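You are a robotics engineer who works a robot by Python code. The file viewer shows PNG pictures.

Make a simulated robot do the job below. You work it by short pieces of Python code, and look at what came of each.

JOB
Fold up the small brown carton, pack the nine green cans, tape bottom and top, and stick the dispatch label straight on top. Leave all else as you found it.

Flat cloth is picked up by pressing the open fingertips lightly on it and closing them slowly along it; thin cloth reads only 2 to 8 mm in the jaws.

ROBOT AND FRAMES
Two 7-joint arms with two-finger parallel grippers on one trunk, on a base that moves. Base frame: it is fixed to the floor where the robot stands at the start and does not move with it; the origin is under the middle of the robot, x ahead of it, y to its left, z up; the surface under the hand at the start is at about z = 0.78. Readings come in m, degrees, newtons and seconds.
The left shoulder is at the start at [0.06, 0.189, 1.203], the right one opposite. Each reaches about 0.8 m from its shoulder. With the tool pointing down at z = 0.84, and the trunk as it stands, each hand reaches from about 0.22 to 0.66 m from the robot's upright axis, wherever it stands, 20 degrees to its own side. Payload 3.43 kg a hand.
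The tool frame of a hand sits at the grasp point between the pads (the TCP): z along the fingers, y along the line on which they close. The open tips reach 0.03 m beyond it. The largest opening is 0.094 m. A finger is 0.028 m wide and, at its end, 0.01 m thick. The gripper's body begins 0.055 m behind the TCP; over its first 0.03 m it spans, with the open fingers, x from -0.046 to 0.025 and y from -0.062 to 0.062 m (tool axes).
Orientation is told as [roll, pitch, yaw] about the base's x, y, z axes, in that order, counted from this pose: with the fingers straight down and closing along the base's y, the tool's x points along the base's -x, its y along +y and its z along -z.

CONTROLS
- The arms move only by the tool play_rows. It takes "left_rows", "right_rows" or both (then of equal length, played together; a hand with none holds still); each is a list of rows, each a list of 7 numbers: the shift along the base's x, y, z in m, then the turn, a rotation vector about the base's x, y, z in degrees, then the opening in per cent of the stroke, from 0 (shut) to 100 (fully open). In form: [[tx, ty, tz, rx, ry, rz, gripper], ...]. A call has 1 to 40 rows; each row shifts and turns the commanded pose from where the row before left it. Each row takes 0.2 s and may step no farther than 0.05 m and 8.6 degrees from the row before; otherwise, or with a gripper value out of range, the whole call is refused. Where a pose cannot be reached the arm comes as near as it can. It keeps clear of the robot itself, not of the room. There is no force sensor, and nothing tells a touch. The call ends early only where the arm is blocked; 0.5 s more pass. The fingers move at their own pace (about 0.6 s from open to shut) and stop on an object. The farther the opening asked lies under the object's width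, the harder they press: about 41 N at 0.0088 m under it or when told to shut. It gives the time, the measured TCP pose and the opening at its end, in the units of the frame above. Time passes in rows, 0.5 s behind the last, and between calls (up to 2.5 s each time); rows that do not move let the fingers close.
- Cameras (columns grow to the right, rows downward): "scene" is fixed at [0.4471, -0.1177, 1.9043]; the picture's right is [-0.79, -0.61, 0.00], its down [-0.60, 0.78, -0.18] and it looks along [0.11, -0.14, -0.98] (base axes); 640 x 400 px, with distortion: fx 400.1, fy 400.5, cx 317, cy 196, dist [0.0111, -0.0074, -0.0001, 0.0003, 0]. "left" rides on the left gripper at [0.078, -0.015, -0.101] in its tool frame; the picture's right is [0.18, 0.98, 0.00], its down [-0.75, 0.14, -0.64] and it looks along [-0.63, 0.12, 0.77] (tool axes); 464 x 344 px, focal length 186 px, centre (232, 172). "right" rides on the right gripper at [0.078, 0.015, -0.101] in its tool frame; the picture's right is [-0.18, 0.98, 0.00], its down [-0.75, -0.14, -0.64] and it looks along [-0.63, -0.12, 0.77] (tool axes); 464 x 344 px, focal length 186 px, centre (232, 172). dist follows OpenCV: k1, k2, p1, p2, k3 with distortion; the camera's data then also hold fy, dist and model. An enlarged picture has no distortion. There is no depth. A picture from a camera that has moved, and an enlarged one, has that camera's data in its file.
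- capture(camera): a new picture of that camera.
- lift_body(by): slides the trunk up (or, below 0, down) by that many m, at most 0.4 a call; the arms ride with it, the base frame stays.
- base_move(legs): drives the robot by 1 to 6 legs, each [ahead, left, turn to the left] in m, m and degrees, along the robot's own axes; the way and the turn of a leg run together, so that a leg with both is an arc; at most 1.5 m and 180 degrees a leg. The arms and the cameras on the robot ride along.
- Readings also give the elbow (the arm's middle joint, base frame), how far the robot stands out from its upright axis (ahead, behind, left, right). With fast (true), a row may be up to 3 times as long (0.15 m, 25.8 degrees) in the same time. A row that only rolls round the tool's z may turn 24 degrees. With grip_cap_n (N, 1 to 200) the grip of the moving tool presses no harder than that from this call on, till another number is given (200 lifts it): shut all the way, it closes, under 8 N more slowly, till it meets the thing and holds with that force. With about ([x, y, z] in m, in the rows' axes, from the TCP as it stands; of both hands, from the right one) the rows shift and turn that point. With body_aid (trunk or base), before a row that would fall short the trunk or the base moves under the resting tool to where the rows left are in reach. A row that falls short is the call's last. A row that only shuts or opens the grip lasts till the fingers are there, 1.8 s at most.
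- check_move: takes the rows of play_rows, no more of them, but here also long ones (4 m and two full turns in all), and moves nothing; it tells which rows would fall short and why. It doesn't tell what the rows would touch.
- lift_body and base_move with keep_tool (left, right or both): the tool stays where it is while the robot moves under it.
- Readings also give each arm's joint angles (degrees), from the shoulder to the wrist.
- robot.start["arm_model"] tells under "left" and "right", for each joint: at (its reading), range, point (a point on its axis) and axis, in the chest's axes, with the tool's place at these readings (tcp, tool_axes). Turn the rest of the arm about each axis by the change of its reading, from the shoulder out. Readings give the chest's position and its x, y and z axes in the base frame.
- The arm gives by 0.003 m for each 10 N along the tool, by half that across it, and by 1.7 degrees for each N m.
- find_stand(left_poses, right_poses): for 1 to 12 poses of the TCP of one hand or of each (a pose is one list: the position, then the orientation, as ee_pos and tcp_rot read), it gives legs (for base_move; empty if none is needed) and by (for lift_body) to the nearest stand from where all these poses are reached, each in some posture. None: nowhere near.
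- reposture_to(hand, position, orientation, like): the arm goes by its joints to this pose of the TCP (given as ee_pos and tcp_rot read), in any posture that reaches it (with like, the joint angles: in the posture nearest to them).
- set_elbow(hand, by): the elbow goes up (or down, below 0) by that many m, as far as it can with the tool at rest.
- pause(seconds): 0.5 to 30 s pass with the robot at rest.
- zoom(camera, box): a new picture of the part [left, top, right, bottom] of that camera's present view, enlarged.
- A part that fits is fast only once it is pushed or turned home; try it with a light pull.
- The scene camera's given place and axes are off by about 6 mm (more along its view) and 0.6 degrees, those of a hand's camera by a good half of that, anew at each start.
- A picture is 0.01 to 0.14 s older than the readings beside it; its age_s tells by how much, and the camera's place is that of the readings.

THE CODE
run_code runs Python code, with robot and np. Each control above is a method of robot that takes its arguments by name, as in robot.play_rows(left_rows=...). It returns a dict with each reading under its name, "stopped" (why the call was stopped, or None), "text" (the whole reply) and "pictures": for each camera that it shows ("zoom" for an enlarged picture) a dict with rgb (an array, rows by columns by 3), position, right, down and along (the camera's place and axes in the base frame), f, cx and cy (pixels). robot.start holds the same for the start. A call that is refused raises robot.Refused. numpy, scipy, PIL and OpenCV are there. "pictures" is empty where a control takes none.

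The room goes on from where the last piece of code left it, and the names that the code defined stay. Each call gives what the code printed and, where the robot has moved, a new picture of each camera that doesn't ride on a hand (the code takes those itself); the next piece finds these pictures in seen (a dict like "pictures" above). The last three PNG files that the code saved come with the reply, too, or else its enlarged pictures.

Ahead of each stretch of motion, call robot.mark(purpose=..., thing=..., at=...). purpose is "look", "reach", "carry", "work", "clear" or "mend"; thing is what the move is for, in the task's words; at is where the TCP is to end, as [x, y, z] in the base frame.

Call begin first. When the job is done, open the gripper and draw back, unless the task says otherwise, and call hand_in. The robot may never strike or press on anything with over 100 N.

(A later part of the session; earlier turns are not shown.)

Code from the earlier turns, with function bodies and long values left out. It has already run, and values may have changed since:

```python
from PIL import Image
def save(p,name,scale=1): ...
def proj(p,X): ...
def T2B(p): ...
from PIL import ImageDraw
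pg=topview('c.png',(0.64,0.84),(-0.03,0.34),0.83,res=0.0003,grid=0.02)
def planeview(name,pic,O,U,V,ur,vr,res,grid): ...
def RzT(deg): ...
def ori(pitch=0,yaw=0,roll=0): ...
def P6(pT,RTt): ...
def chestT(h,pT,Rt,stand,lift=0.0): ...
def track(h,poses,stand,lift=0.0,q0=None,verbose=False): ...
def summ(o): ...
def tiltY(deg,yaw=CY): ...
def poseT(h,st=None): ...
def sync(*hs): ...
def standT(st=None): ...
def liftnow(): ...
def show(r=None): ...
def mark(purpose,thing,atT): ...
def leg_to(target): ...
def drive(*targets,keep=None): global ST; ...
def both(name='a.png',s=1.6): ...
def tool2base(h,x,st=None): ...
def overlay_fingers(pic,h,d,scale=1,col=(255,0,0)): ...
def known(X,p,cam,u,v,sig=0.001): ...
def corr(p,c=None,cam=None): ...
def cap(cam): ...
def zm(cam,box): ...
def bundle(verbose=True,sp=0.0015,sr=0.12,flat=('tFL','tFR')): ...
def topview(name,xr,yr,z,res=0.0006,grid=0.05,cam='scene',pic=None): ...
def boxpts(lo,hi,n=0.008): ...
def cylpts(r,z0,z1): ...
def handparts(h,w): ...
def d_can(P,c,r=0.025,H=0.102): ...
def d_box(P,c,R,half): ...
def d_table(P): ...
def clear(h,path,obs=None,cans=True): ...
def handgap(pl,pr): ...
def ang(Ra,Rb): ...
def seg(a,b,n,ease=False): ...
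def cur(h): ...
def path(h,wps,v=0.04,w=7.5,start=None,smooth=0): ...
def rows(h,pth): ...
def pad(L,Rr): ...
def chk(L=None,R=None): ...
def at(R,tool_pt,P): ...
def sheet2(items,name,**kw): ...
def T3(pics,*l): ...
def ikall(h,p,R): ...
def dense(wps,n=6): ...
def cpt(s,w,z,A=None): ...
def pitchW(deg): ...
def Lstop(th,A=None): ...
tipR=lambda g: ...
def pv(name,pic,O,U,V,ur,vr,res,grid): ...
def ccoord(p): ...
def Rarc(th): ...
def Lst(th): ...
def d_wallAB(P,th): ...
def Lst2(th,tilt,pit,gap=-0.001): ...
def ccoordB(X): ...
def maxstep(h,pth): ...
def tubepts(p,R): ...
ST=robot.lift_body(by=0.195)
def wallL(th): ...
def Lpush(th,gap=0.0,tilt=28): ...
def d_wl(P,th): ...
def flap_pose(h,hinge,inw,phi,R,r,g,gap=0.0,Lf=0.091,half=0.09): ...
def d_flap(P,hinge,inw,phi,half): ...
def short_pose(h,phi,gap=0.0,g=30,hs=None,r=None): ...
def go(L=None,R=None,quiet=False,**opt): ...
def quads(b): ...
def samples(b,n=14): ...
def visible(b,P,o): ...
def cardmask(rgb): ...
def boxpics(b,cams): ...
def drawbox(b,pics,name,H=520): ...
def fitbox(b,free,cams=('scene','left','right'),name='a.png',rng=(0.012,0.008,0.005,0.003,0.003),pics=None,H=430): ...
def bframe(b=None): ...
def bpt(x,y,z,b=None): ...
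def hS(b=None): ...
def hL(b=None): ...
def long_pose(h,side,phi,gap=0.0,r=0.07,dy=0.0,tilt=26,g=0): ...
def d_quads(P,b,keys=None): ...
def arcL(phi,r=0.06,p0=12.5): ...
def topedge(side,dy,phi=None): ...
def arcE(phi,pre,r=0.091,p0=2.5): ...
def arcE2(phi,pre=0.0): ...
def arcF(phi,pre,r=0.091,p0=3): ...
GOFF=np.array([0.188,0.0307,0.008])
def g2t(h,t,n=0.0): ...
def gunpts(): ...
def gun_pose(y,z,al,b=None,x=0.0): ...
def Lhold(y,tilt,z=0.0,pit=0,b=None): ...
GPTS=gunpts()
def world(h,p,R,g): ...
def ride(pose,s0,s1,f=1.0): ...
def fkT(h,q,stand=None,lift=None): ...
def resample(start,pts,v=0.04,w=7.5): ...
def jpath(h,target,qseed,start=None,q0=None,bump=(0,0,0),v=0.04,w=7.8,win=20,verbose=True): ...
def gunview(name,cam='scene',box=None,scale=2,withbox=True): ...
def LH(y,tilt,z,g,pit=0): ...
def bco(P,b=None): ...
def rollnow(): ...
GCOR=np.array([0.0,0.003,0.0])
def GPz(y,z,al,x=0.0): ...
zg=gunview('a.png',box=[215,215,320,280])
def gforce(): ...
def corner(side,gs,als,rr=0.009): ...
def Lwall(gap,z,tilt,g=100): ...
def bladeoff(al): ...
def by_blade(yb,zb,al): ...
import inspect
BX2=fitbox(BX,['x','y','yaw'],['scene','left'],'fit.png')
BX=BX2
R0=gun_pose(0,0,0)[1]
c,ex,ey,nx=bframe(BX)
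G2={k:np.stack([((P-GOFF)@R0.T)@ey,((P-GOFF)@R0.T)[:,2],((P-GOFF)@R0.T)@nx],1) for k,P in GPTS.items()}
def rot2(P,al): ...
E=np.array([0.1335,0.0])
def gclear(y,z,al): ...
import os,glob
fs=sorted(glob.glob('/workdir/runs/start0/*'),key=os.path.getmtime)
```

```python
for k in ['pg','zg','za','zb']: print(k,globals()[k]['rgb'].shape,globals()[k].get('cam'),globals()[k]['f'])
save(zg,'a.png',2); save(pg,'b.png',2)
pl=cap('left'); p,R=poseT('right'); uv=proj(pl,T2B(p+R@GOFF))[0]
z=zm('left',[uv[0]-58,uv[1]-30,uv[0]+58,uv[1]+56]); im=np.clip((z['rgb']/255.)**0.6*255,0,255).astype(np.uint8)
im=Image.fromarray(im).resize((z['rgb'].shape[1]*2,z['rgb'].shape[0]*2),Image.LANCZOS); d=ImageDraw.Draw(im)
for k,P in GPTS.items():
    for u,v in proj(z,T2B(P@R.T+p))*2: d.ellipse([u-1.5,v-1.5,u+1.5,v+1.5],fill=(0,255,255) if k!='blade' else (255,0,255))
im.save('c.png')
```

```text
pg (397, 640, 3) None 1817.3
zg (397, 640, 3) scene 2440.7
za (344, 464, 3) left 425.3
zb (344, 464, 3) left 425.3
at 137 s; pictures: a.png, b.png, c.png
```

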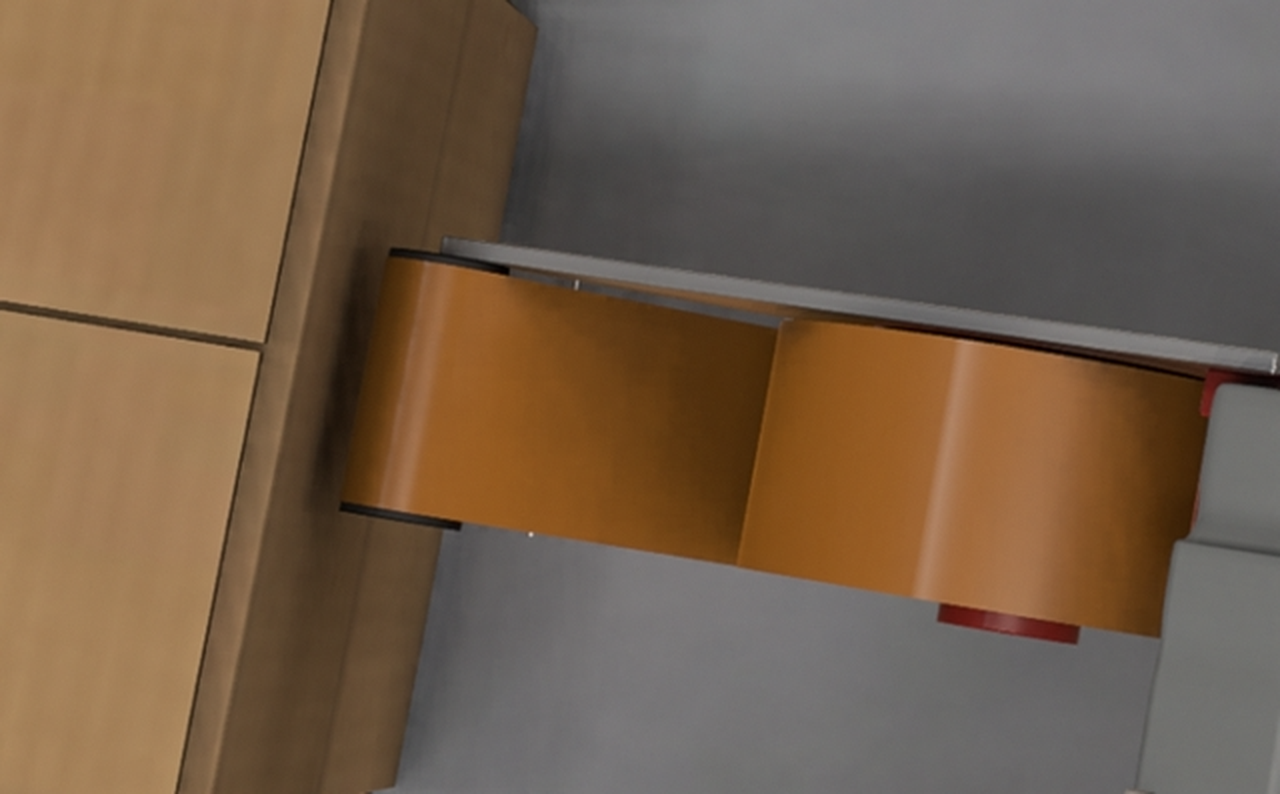

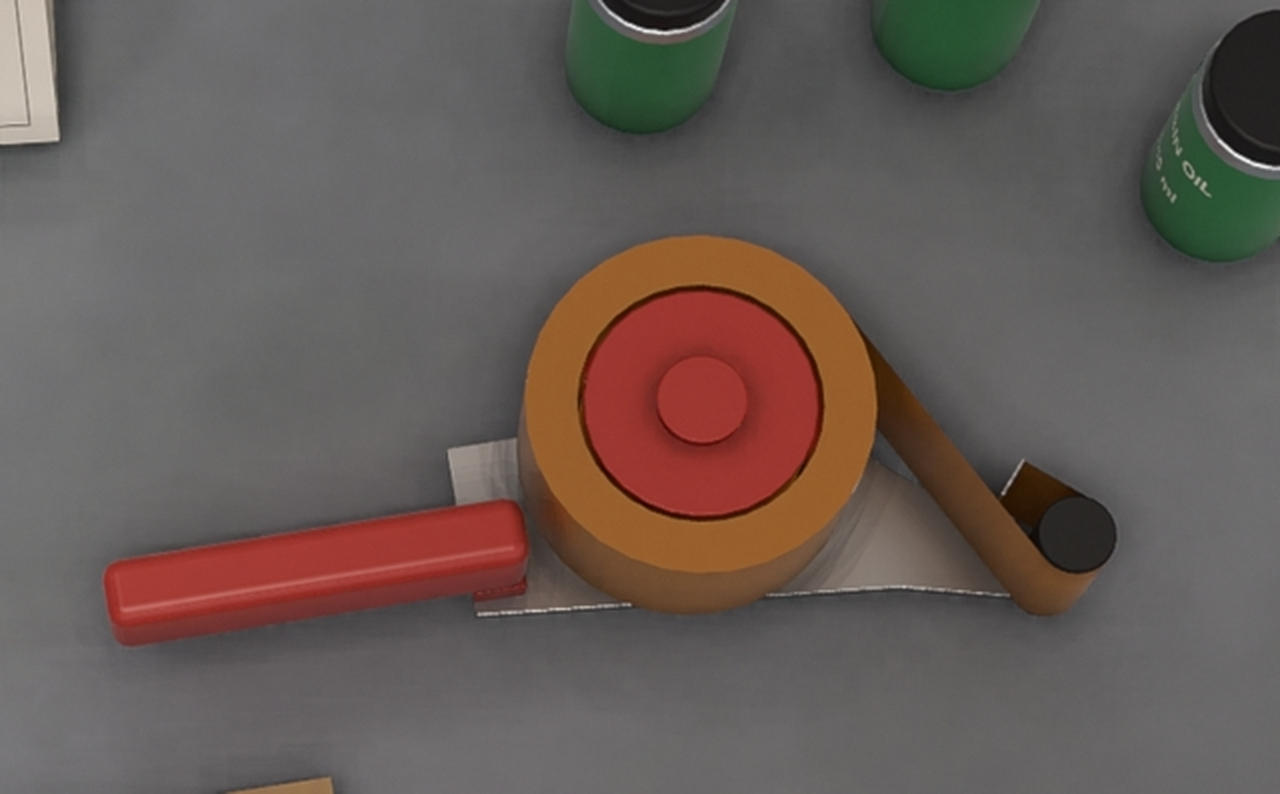

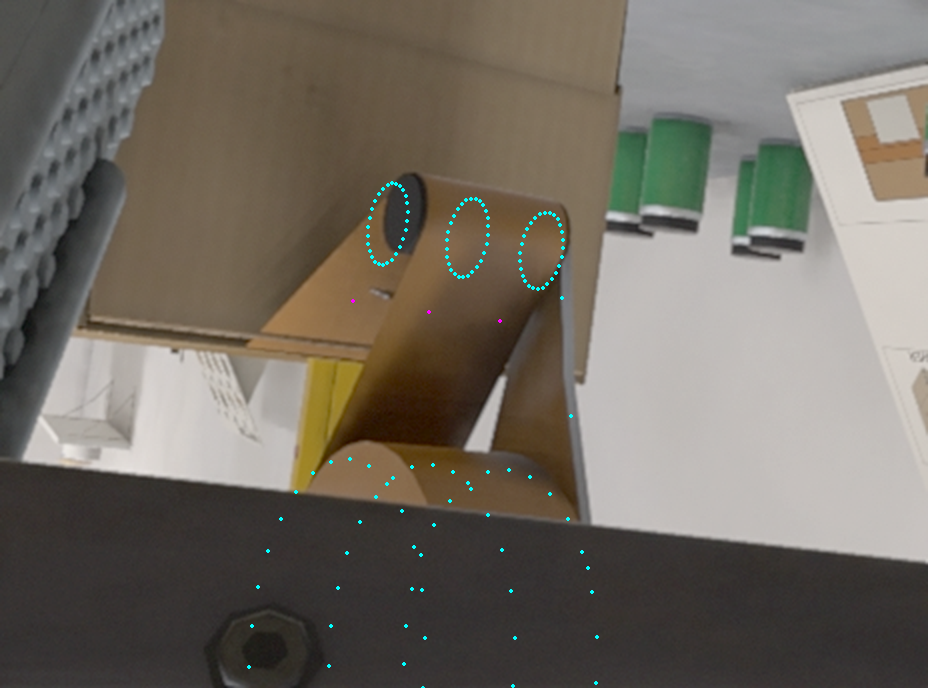

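```python
def gworld(P2,x,dy=0,dz=0,da=0,dx=0):
    p,R=poseT('right'); c,ex,ey,nx=bframe(BX); R0=gun_pose(0,0,0)[1]
    P2=rot2(np.atleast_2d(P2),da); W0=P2[:,:1]*ey+P2[:,1:2]*np.array([0,0,1.])+x*nx
    return (W0@R0+GOFF)@R.T+p+dy*ey+[0,0,dz]+dx*nx
th=np.radians(np.arange(0,360,4)); CI=np.stack([np.cos(th),np.sin(th)],1)
BL=np.array([-0.028*np.cos(np.radians(27.7)),0.028*np.sin(np.radians(27.7))])
def gover(z,name,s=2,gam=0.7,**k):
    im=np.clip((z['rgb']/255.)**gam*255,0,255).astype(np.uint8); im=Image.fromarray(im).resize((int(z['rgb'].shape[1]*s),int(z['rgb'].shape[0]*s)),Image.LANCZOS); d=ImageDraw.Draw(im)
    for P,col in [(gworld(CI*0.012,-0.025,**k),(0,255,255)),(gworld(CI*0.012,0.025,**k),(0,255,255)),(gworld(CI*0.054+[-0.059,0.107],-0.024,**k),(0,255,0)),(gworld(CI*0.054+[-0.059,0.107],0.024,**k),(255,255,0)),(gworld(CI*0.013+[-0.059,0.107],-0.031,**k),(255,255,255))]+[(gworld(BL,x,**k),(255,0,255)) for x in np.linspace(-0.026,0.026,7)]:
        for u,v in proj(z,T2B(P))*s: d.ellipse([u-1.2,v-1.2,u+1.2,v+1.2],fill=col)
    for u,v in proj(z,T2B(np.array([bpt(x,0.1335,hS()) for x in np.linspace(-0.09,0.09,40)])))*s: d.ellipse([u-1,v-1,u+1,v+1],fill=(255,0,0))
    im.save(name)
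f=cap('scene'); p,R=poseT('right'); uv=proj(f,T2B(p+R@GOFF))[0]
zs=zm('scene',[max(0,uv[0]-80),uv[1]-40,uv[0]+35,uv[1]+32]); gover(zs,'a.png')
zl=z; gover(zl,'b.png')
print(hS(),hL())
```

```text
0.9777 0.9822
at 137 s; pictures: a.png, b.png
```

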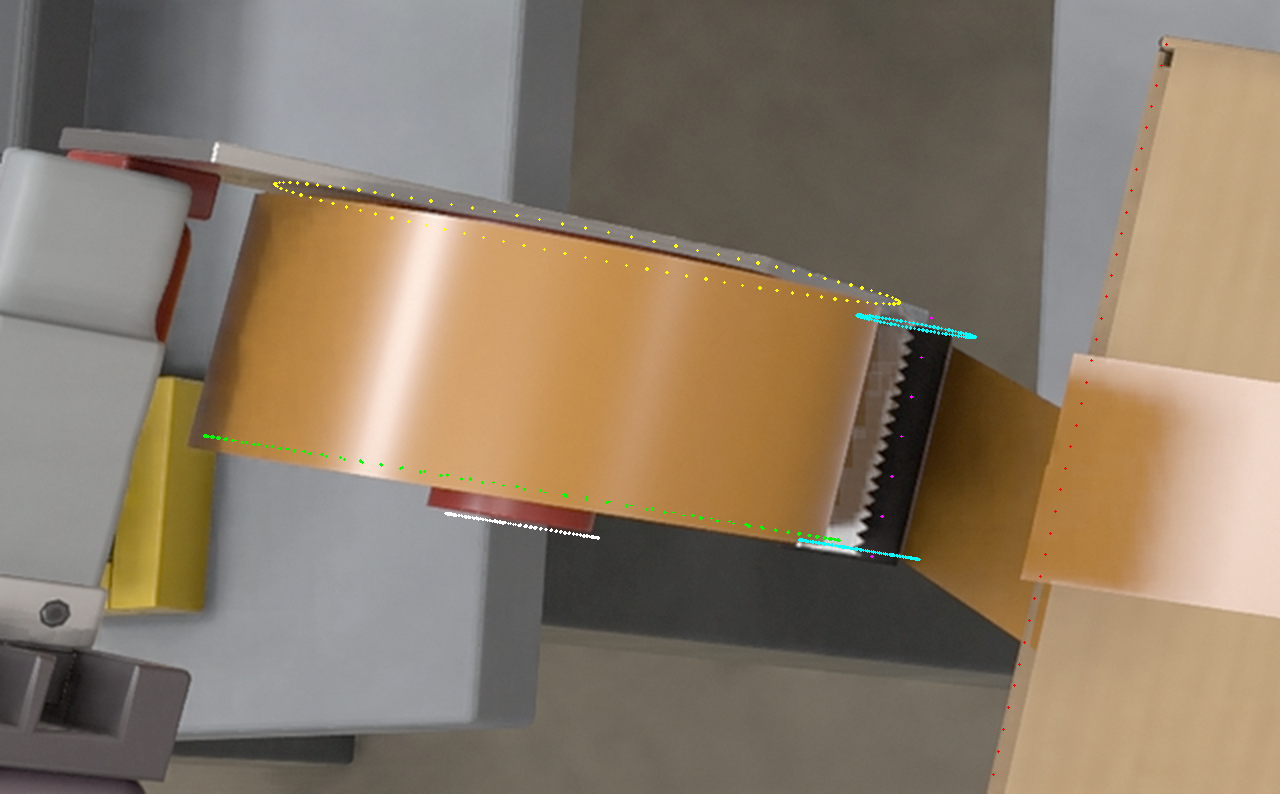

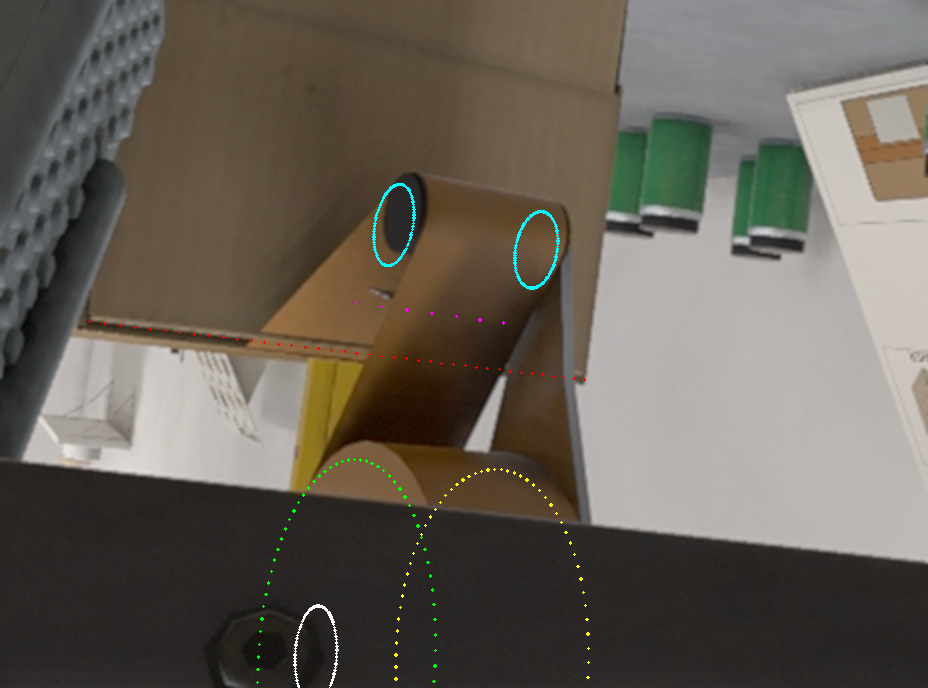

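```python
GCOR=np.array([0,0.0048,-0.001])
def bladeoff(al): return rot2(BL[None],al)[0]
EF=np.array([0.131,0.0]); EW=np.array([0.1335,-0.006])
def cutinfo(y,z,al):
    C=rot2(np.array([[-0.059,0.107]]),al)[0]+[y,z]-EF
    cl=(C[1] if C[0]<0 else np.linalg.norm(C))-0.054
    B=np.array([y,z])+bladeoff(al); d=EW-B
    return dict(roller=(round(y,4),round(z,4),round(al,1)),blade=B.round(4),rollclear=round(cl,4),wrap=round(127-al-np.degrees(np.arctan2(d[1],d[0])),1),L=round(np.linalg.norm(d),4))
steps=[by_blade(0.160,-0.032,27),by_blade(0.146,-0.035,22),by_blade(0.1385,-0.037,17),by_blade(0.137,-0.039,12),by_blade(0.137,-0.040,8)]
for s in steps: print(cutinfo(*s))
Rp=path('right',[GPz(*s)+(2,) for s in steps])
print(maxstep(Rp,cur('right')) if False else len(Rp))
chk(R=Rp)
print(summ(track('right',[(p,R) for p,R,g in Rp],standT(),liftnow(),ST['right_joint angles'])))
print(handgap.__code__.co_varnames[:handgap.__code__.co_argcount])
```

```text
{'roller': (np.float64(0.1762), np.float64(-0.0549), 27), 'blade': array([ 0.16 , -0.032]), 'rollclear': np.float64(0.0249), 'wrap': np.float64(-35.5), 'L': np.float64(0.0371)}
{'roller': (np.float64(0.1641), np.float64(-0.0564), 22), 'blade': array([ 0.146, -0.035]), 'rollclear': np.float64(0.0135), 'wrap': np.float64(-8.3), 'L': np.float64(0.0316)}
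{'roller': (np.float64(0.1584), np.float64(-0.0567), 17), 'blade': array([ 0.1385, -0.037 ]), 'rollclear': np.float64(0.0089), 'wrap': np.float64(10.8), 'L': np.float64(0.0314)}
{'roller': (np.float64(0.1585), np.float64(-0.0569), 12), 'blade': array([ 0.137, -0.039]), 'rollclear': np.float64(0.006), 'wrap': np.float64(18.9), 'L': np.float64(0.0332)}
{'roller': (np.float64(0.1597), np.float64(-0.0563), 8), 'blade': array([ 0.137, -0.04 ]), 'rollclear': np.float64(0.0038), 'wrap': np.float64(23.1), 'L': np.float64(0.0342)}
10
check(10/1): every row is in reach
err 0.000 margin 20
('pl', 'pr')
at 137 s; pictures: scene
```

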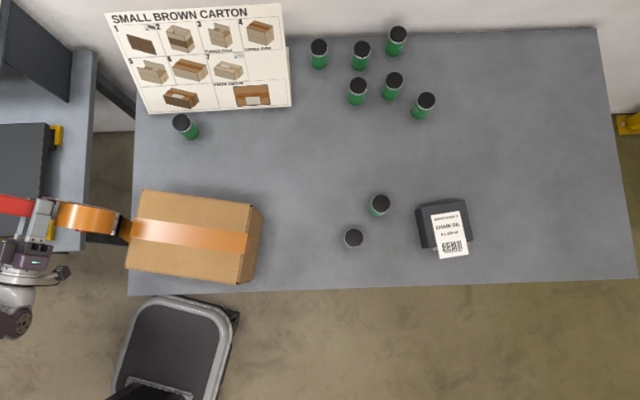

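```python
steps=[by_blade(0.156,-0.036,27),by_blade(0.143,-0.040,23),by_blade(0.137,-0.043,17),by_blade(0.1365,-0.043,11)]
for s in steps: print(cutinfo(*s))
Rp=path('right',[GPz(*s)+(2,) for s in steps])
mark('work','tape',Rp[-1][0])
go(R=Rp); gforce()
def cutlook():
    global zs,zl,BX2
    BX2=fitbox(BX,['x','y','yaw'],['scene','left'],None)
    p,R=poseT('right'); pl=cap('left'); uv=proj(pl,T2B(p+R@GOFF))[0]
    zl=zm('left',[uv[0]-42,uv[1]-14,uv[0]+36,uv[1]+44]); im=np.clip((zl['rgb']/255.)**0.55*255,0,255).astype(np.uint8); Image.fromarray(im).resize((928,688),Image.LANCZOS).save('z.png')
cutlook() # z.png
```

```text
{'roller': (np.float64(0.1722), np.float64(-0.0589), 27), 'blade': array([ 0.156, -0.036]), 'rollclear': np.float64(0.0194), 'wrap': np.float64(-26.9), 'L': np.float64(0.0375)}
{'roller': (np.float64(0.1607), np.float64(-0.0617), 23), 'blade': array([ 0.143, -0.04 ]), 'rollclear': np.float64(0.0083), 'wrap': np.float64(-1.6), 'L': np.float64(0.0353)}
{'roller': (np.float64(0.1569), np.float64(-0.0627), 17), 'blade': array([ 0.137, -0.043]), 'rollclear': np.float64(0.0029), 'wrap': np.float64(14.6), 'L': np.float64(0.0372)}
{'roller': (np.float64(0.1584), np.float64(-0.0605), 11), 'blade': array([ 0.1365, -0.043 ]), 'rollclear': np.float64(0.0018), 'wrap': np.float64(21.4), 'L': np.float64(0.0371)}
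t 139.1 stopped None stand [  0.0257   0.87   -15.3   ] lift 0.192
L [0.3945 1.0675 0.9548] dev mm [-0.5  4.8 -0.4] deg [-0.4  0.  -0. ] w 0.0935 q [  54   47   86   42   65   46 -173]
R [0.4775 0.7305 1.1178] dev mm [-0.4  3.5  1.7] deg [-0.4 -0.1 -0.3] w 0.0264 q [ -37   62   44   86   33 -101   -4]
roller [-0.0006  0.1604 -0.0587] defl mm [-0.6  2.   1.8] turn [-0.4  -0.14 -0.25] w 0.0264
{'x': 0.4546, 'y': 0.568, 'yaw': -12.3} n [89, 78] med mm 1.0
at 139 s; pictures: scene, z.png
```

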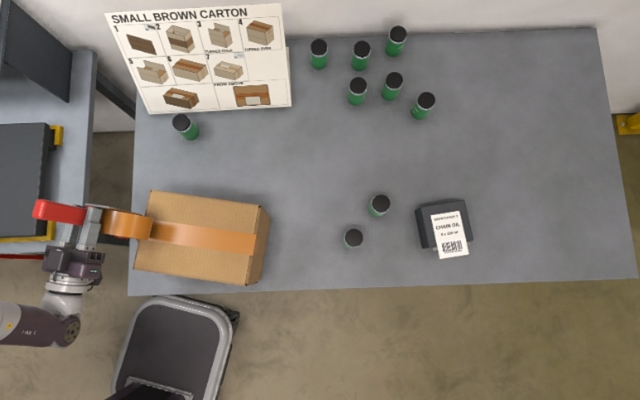

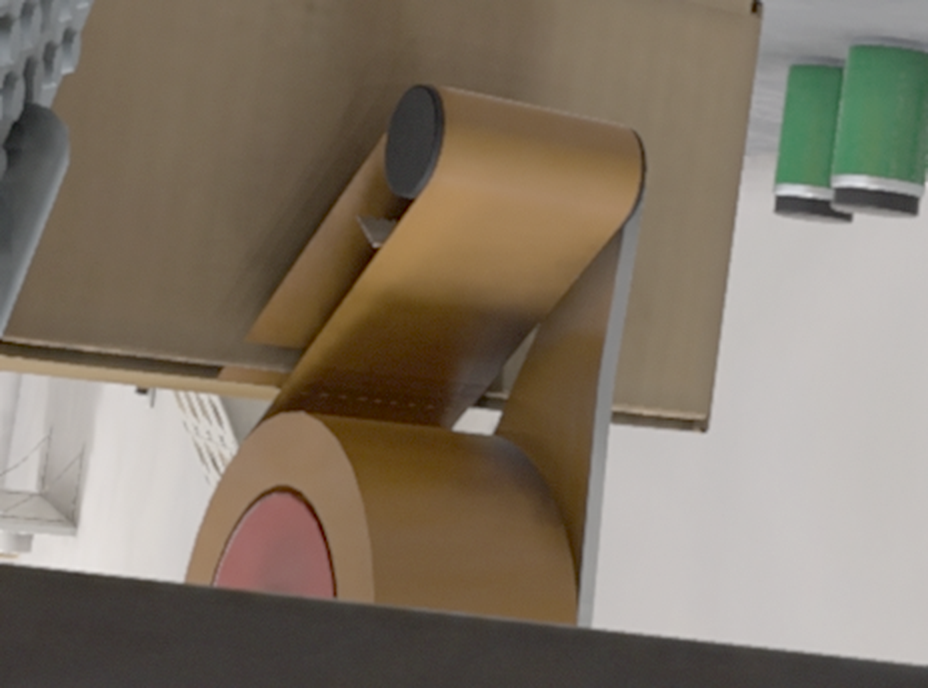

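```python
b=dict(BX); b['y']-=0.02
BX=fitbox(b,['x','y','yaw'],['scene','left'],'fit.png')
gforce()
f=cap('scene'); p,R=poseT('right'); uv=proj(f,T2B(p+R@GOFF))[0]
zs=zm('scene',[max(0,uv[0]-60),uv[1]-40,uv[0]+55,uv[1]+32]); gover(zs,'a.png',dy=0.004,dz=-0.003)
gover(zl,'b.png',gam=0.55,dy=0.004,dz=-0.003)
```

```text
{'x': 0.4539, 'y': 0.5488, 'yaw': -10.2} n [193, 132] med mm 0.9
roller [-0.0008  0.1806 -0.0587] defl mm [-0.6  2.   1.8] turn [-0.4  -0.14 -0.25] w 0.0264
at 139 s; pictures: fit.png, a.png, b.png
```

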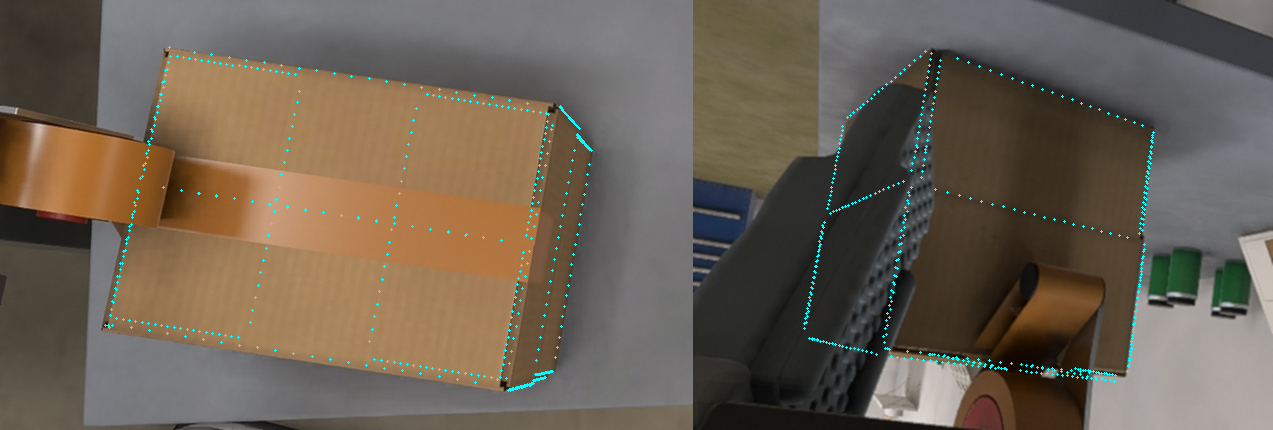

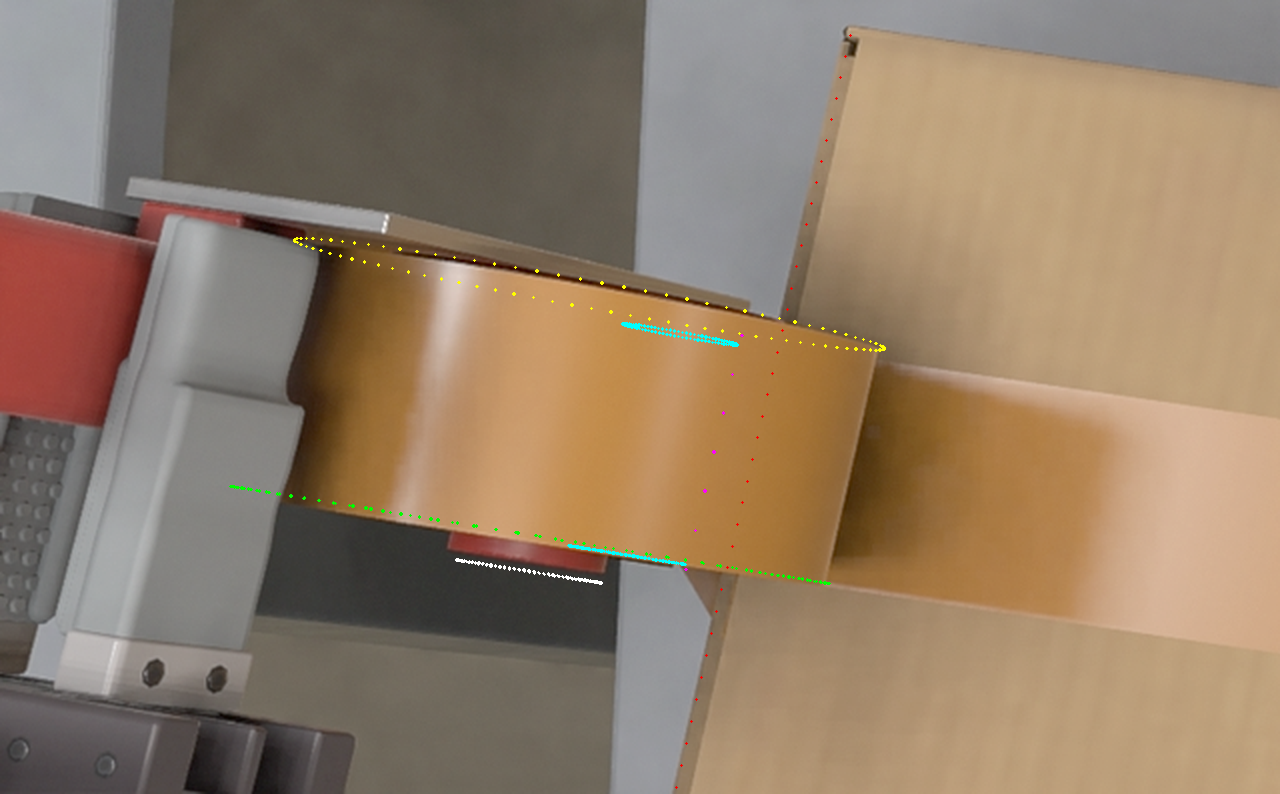

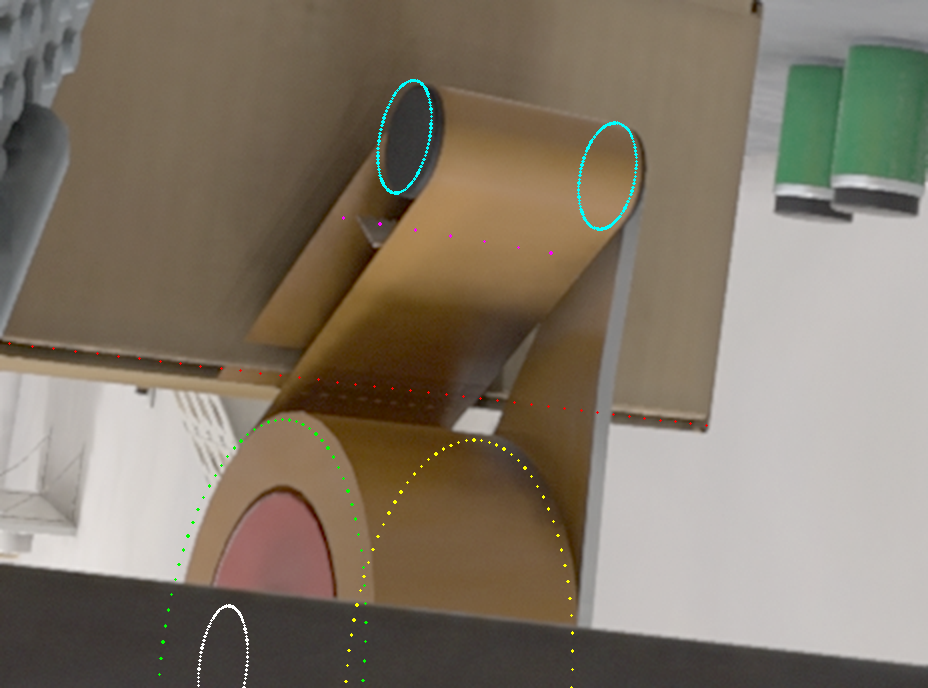

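```python
z1=zm('scene',[195,5,300,71]); save(z1,'a.png',2)
z2=zm('scene',[120,45,226,111]); save(z2,'b.png',2)
z3=zm('scene',[195,50,300,116]); save(z3,'c.png',2)
```

```text
at 139 s; pictures: a.png, b.png, c.png
```

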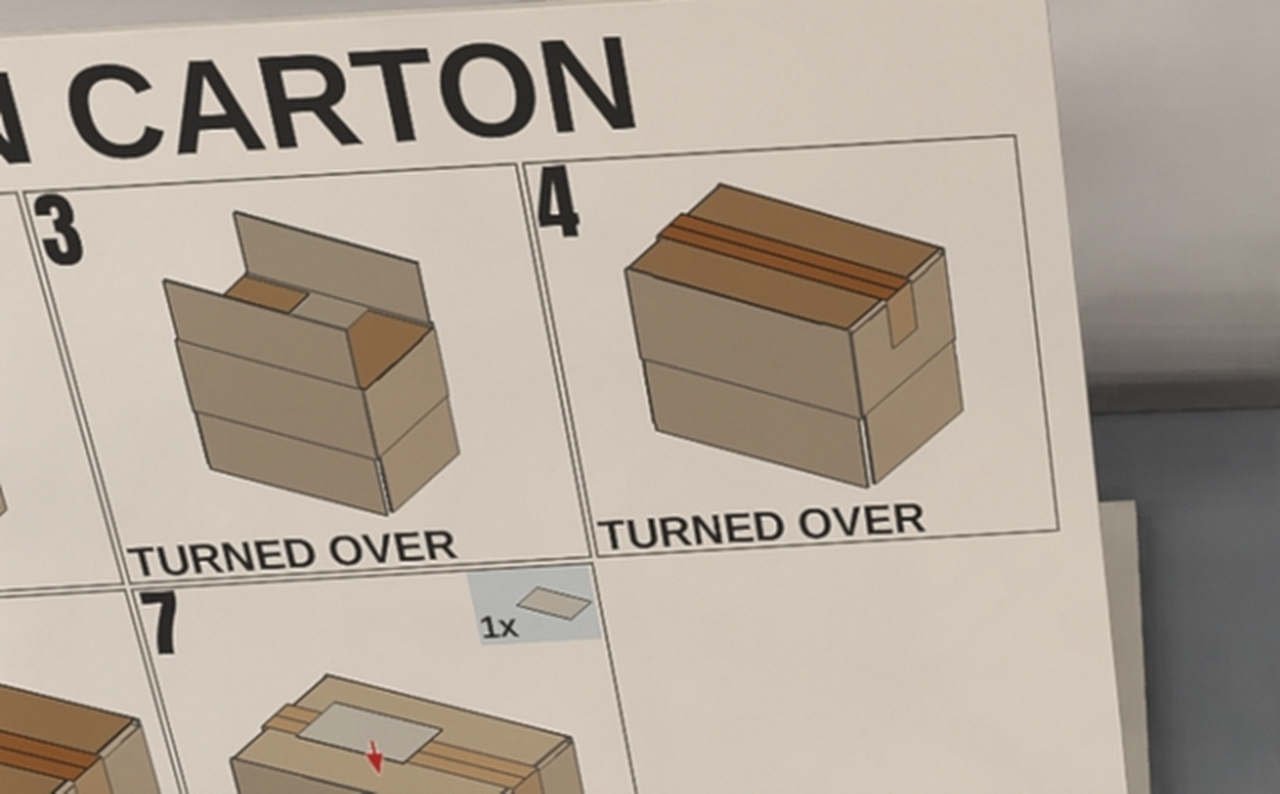

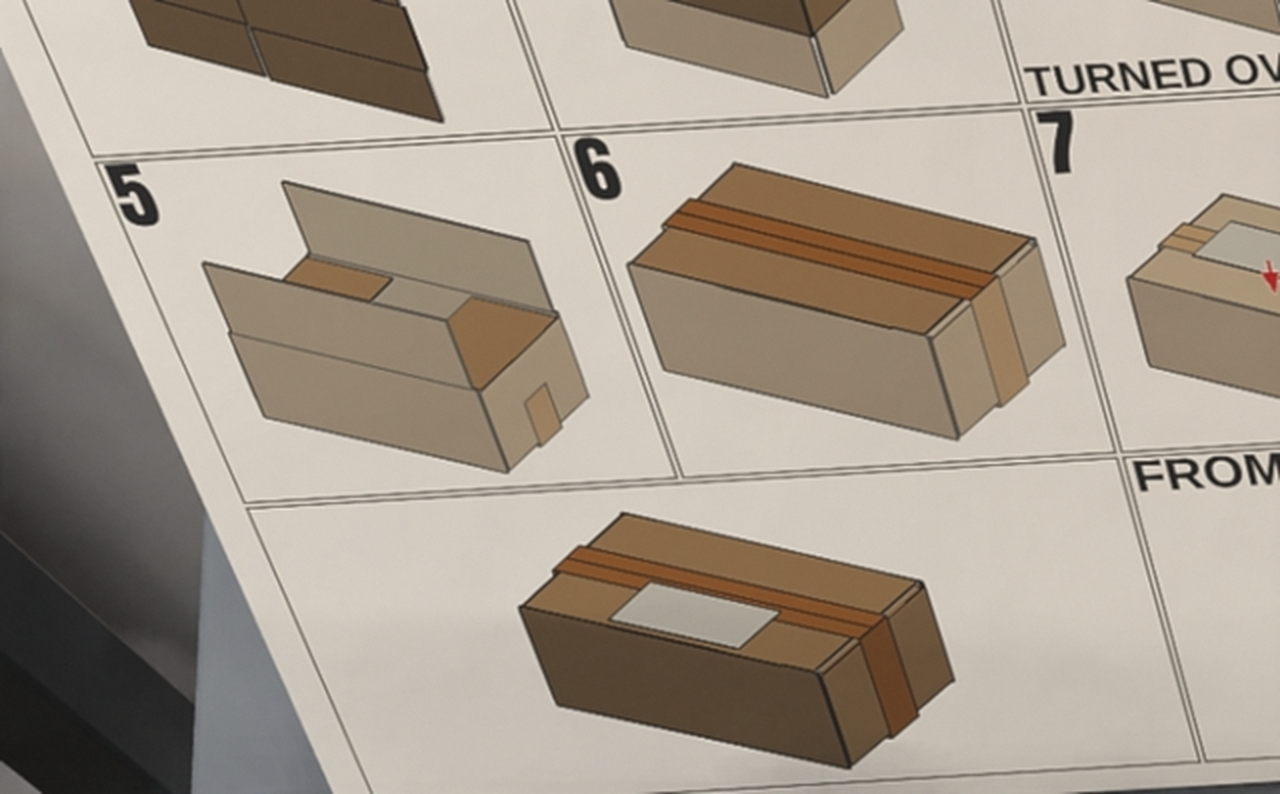

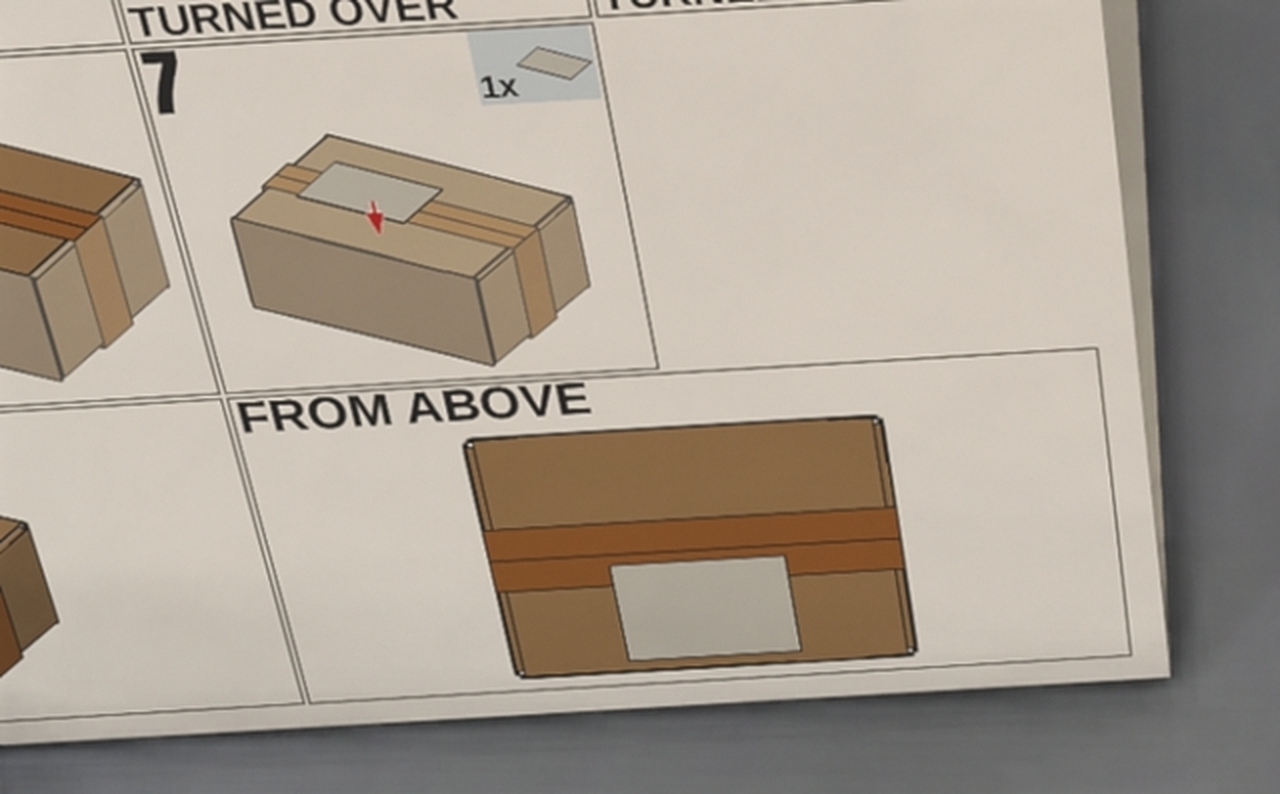

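```python
import linecache
GCOR=np.array([0,0.006,-0.0015])
steps=[by_blade(0.157,-0.037,11),by_blade(0.147,-0.037,10),by_blade(0.137,-0.037,9)]
for s in steps: print(cutinfo(*s))
Rp=path('right',[GPz(*s)+(2,) for s in steps])
print(np.round(Rp[1][0]-cur('right')[0],4))
mark('work','tape',Rp[-1][0])
go(R=Rp); gforce()
def cutlook(dy=0):
    global zs,zl,BX2
    b=dict(BX); b['y']+=dy
    BX2=fitbox(b,['x','y','yaw'],['scene','left'],'fit.png',rng=(0.02,0.012,0.008,0.005,0.003,0.003))
    p,R=poseT('right'); pl=cap('left'); uv=proj(pl,T2B(p+R@GOFF))[0]
    zl=zm('left',[uv[0]-42,uv[1]-14,uv[0]+36,uv[1]+44]); im=np.clip((zl['rgb']/255.)**0.55*255,0,255).astype(np.uint8); Image.fromarray(im).resize((928,688),Image.LANCZOS).save('z.png')
cutlook(-0.005) # z.png fit.png
```

```text
{'roller': (np.float64(0.1789), np.float64(-0.0545), 11), 'blade': array([ 0.157, -0.037]), 'rollclear': np.float64(0.0086), 'wrap': np.float64(-11.2), 'L': np.float64(0.0389)}
{'roller': (np.float64(0.1692), np.float64(-0.0541), 10), 'blade': array([ 0.147, -0.037]), 'rollclear': np.float64(0.0075), 'wrap': np.float64(3.5), 'L': np.float64(0.0338)}
{'roller': (np.float64(0.1594), np.float64(-0.0537), 9), 'blade': array([ 0.137, -0.037]), 'rollclear': np.float64(0.0072), 'wrap': np.float64(21.6), 'L': np.float64(0.0312)}
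[ 0.     -0.0009  0.0065]
t 140.5 stopped None stand [  0.0257   0.87   -15.3   ] lift 0.191
L [0.3955 1.0681 0.9537] dev mm [ 0.5  5.4 -1.5] deg [-0.4  0.  -0. ] w 0.0935 q [  54   47   86   42   65   46 -173]
R [0.4729 0.704  1.1251] dev mm [-0.3  3.7  1.6] deg [-0.3 -0.1  0.2] w 0.0264 q [ -31   60   46   89   26 -104   -2]
roller [-0.0003  0.162  -0.0521] defl mm [-0.3  2.6  1.7] turn [-0.3  -0.18  0.16] w 0.0264
{'x': 0.4523, 'y': 0.5361, 'yaw': -9.9} n [191, 121] med mm 0.9
at 141 s; pictures: scene, fit.png, z.png
```

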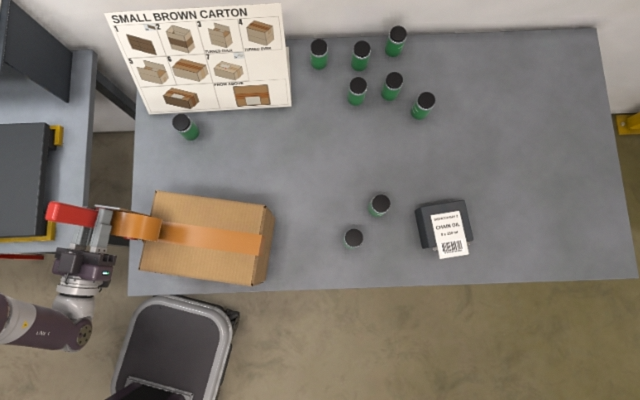

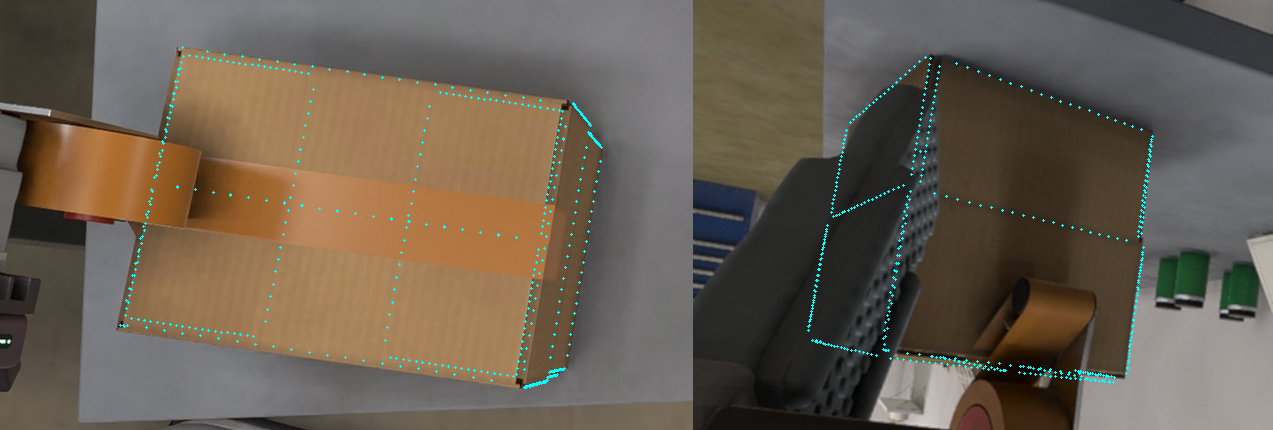

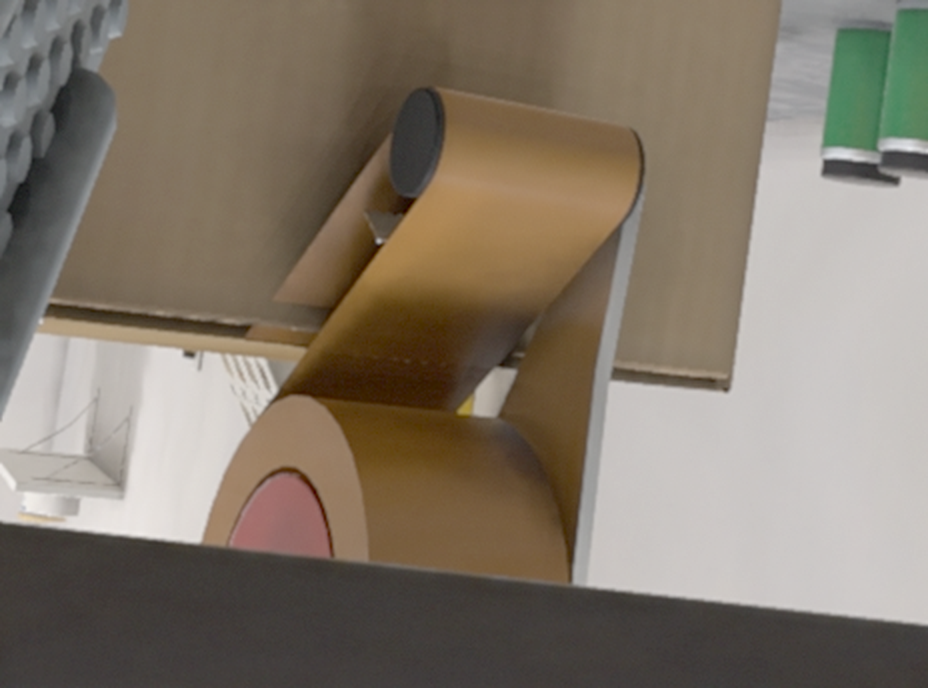

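```python
BX=BX2
EC=np.array([0.130,-0.003])
def by_feed(s,al,o=-0.0128):
    t=np.radians(151.6-al); u=np.array([np.cos(t),np.sin(t)]); n=np.array([-np.sin(t),np.cos(t)]); r=EC-s*u-o*n; return (r[0],r[1],al)
def theta(y,z,al,A=(0.126,0)):
    d=np.array(A)-[y,z]; return round(np.degrees(np.arctan2(d[1],d[0])-np.arcsin(0.012/np.linalg.norm(d)))+al,1),round(np.linalg.norm(d),4)
steps=[by_feed(0.067,14),by_feed(0.070,20),by_feed(0.074,26),by_feed(0.079,31),by_feed(0.085,34),by_feed(0.091,36),by_feed(0.097,37)]
for s in steps: print(np.round(s,4),theta(*s))
Rp=path('right',[GPz(*s)+(1,) for s in steps])
print(summ(track('right',[(p,R) for p,R,g in Rp],standT(),liftnow(),ST['right_joint angles'])), [round(np.linalg.norm(a[0]-b[0]),3) for a,b in zip([cur('right')]+Rp,Rp)])
mark('work','tape',Rp[-1][0])
go(R=Rp); gforce()
cutlook(0) # z.png fit.png
```

```text
[ 0.1708 -0.0576 14.    ] (np.float64(132.4), np.float64(0.073))
[ 0.1669 -0.0638 20.    ] (np.float64(133.5), np.float64(0.0758))
[ 0.1627 -0.0706 26.    ] (np.float64(134.8), np.float64(0.0796))
[ 0.1592 -0.0775 31.    ] (np.float64(136.0), np.float64(0.0843))
[ 0.158  -0.0843 34.    ] (np.float64(137.2), np.float64(0.0901))
[ 0.1578 -0.0906 36.    ] (np.float64(138.1), np.float64(0.096))
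[ 0.1587 -0.0965 37.    ] (np.float64(139.0), np.float64(0.1019))
err 0.000 margin 19 [np.float64(0.016), np.float64(0.018), np.float64(0.019), np.float64(0.017), np.float64(0.013), np.float64(0.011), np.float64(0.008)]
t 142.4 stopped None stand [  0.0257   0.87   -15.3   ] lift 0.191
L [0.3958 1.068  0.9536] dev mm [ 0.8  5.3 -1.6] deg [-0.4  0.  -0. ] w 0.0935 q [  54   47   86   42   65   46 -173]
R [0.4851 0.7762 1.0583] dev mm [-0.8  0.9 -0.5] deg [ 0.   0.1 -0.1] w 0.0264 q [-45  77  38  73  40 -96 -32]
roller [-0.0013  0.1595 -0.097 ] defl mm [-1.3  0.7 -0.5] turn [ 0.    0.06 -0.12] w 0.0264
{'x': 0.4517, 'y': 0.5322, 'yaw': -10.0} n [198, 110] med mm 0.9
at 142 s; pictures: scene, fit.png, z.png
```

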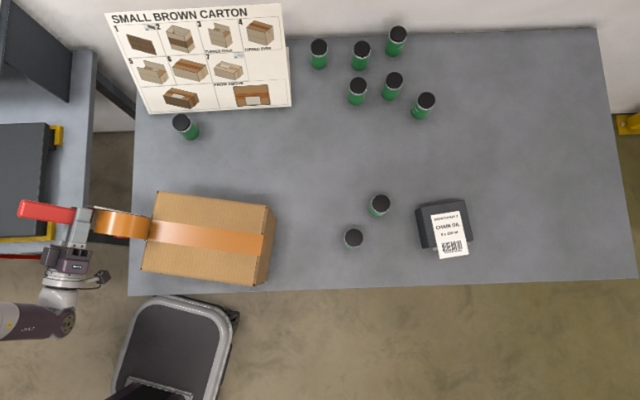

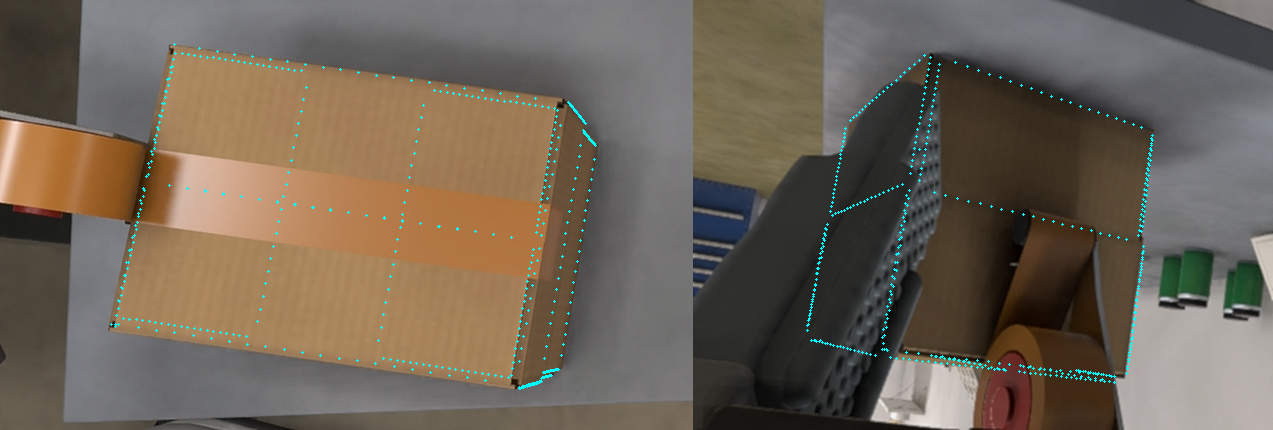

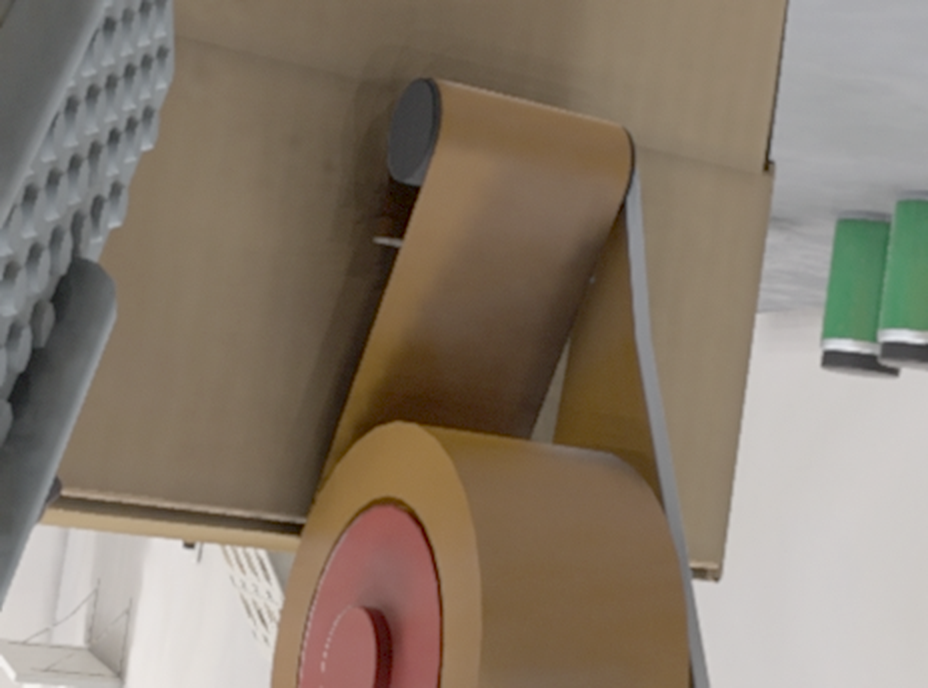

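```python
BX=BX2
im=np.clip((zl['rgb']/255.)**0.4*330-60,0,255).astype(np.uint8); im=Image.fromarray(im).resize((928,688),Image.LANCZOS); d=ImageDraw.Draw(im)
for x in (-0.024,0.024):
    for u,v in proj(zl,T2B(np.array([bpt(x,0.1335,hL()+0.003-t) for t in np.arange(0,0.11,0.01)])))*2: d.ellipse([u-2,v-2,u+2,v+2],fill=(0,255,255))
im.save('a.png')
f=cap('scene'); uv=proj(f,T2B(bpt(0,0.1335,hL())))[0]
save(zm('scene',[uv[0]-53,uv[1]-33,uv[0]+53,uv[1]+33]),'b.png',2)
```

```text
at 142 s; pictures: a.png, b.png
```

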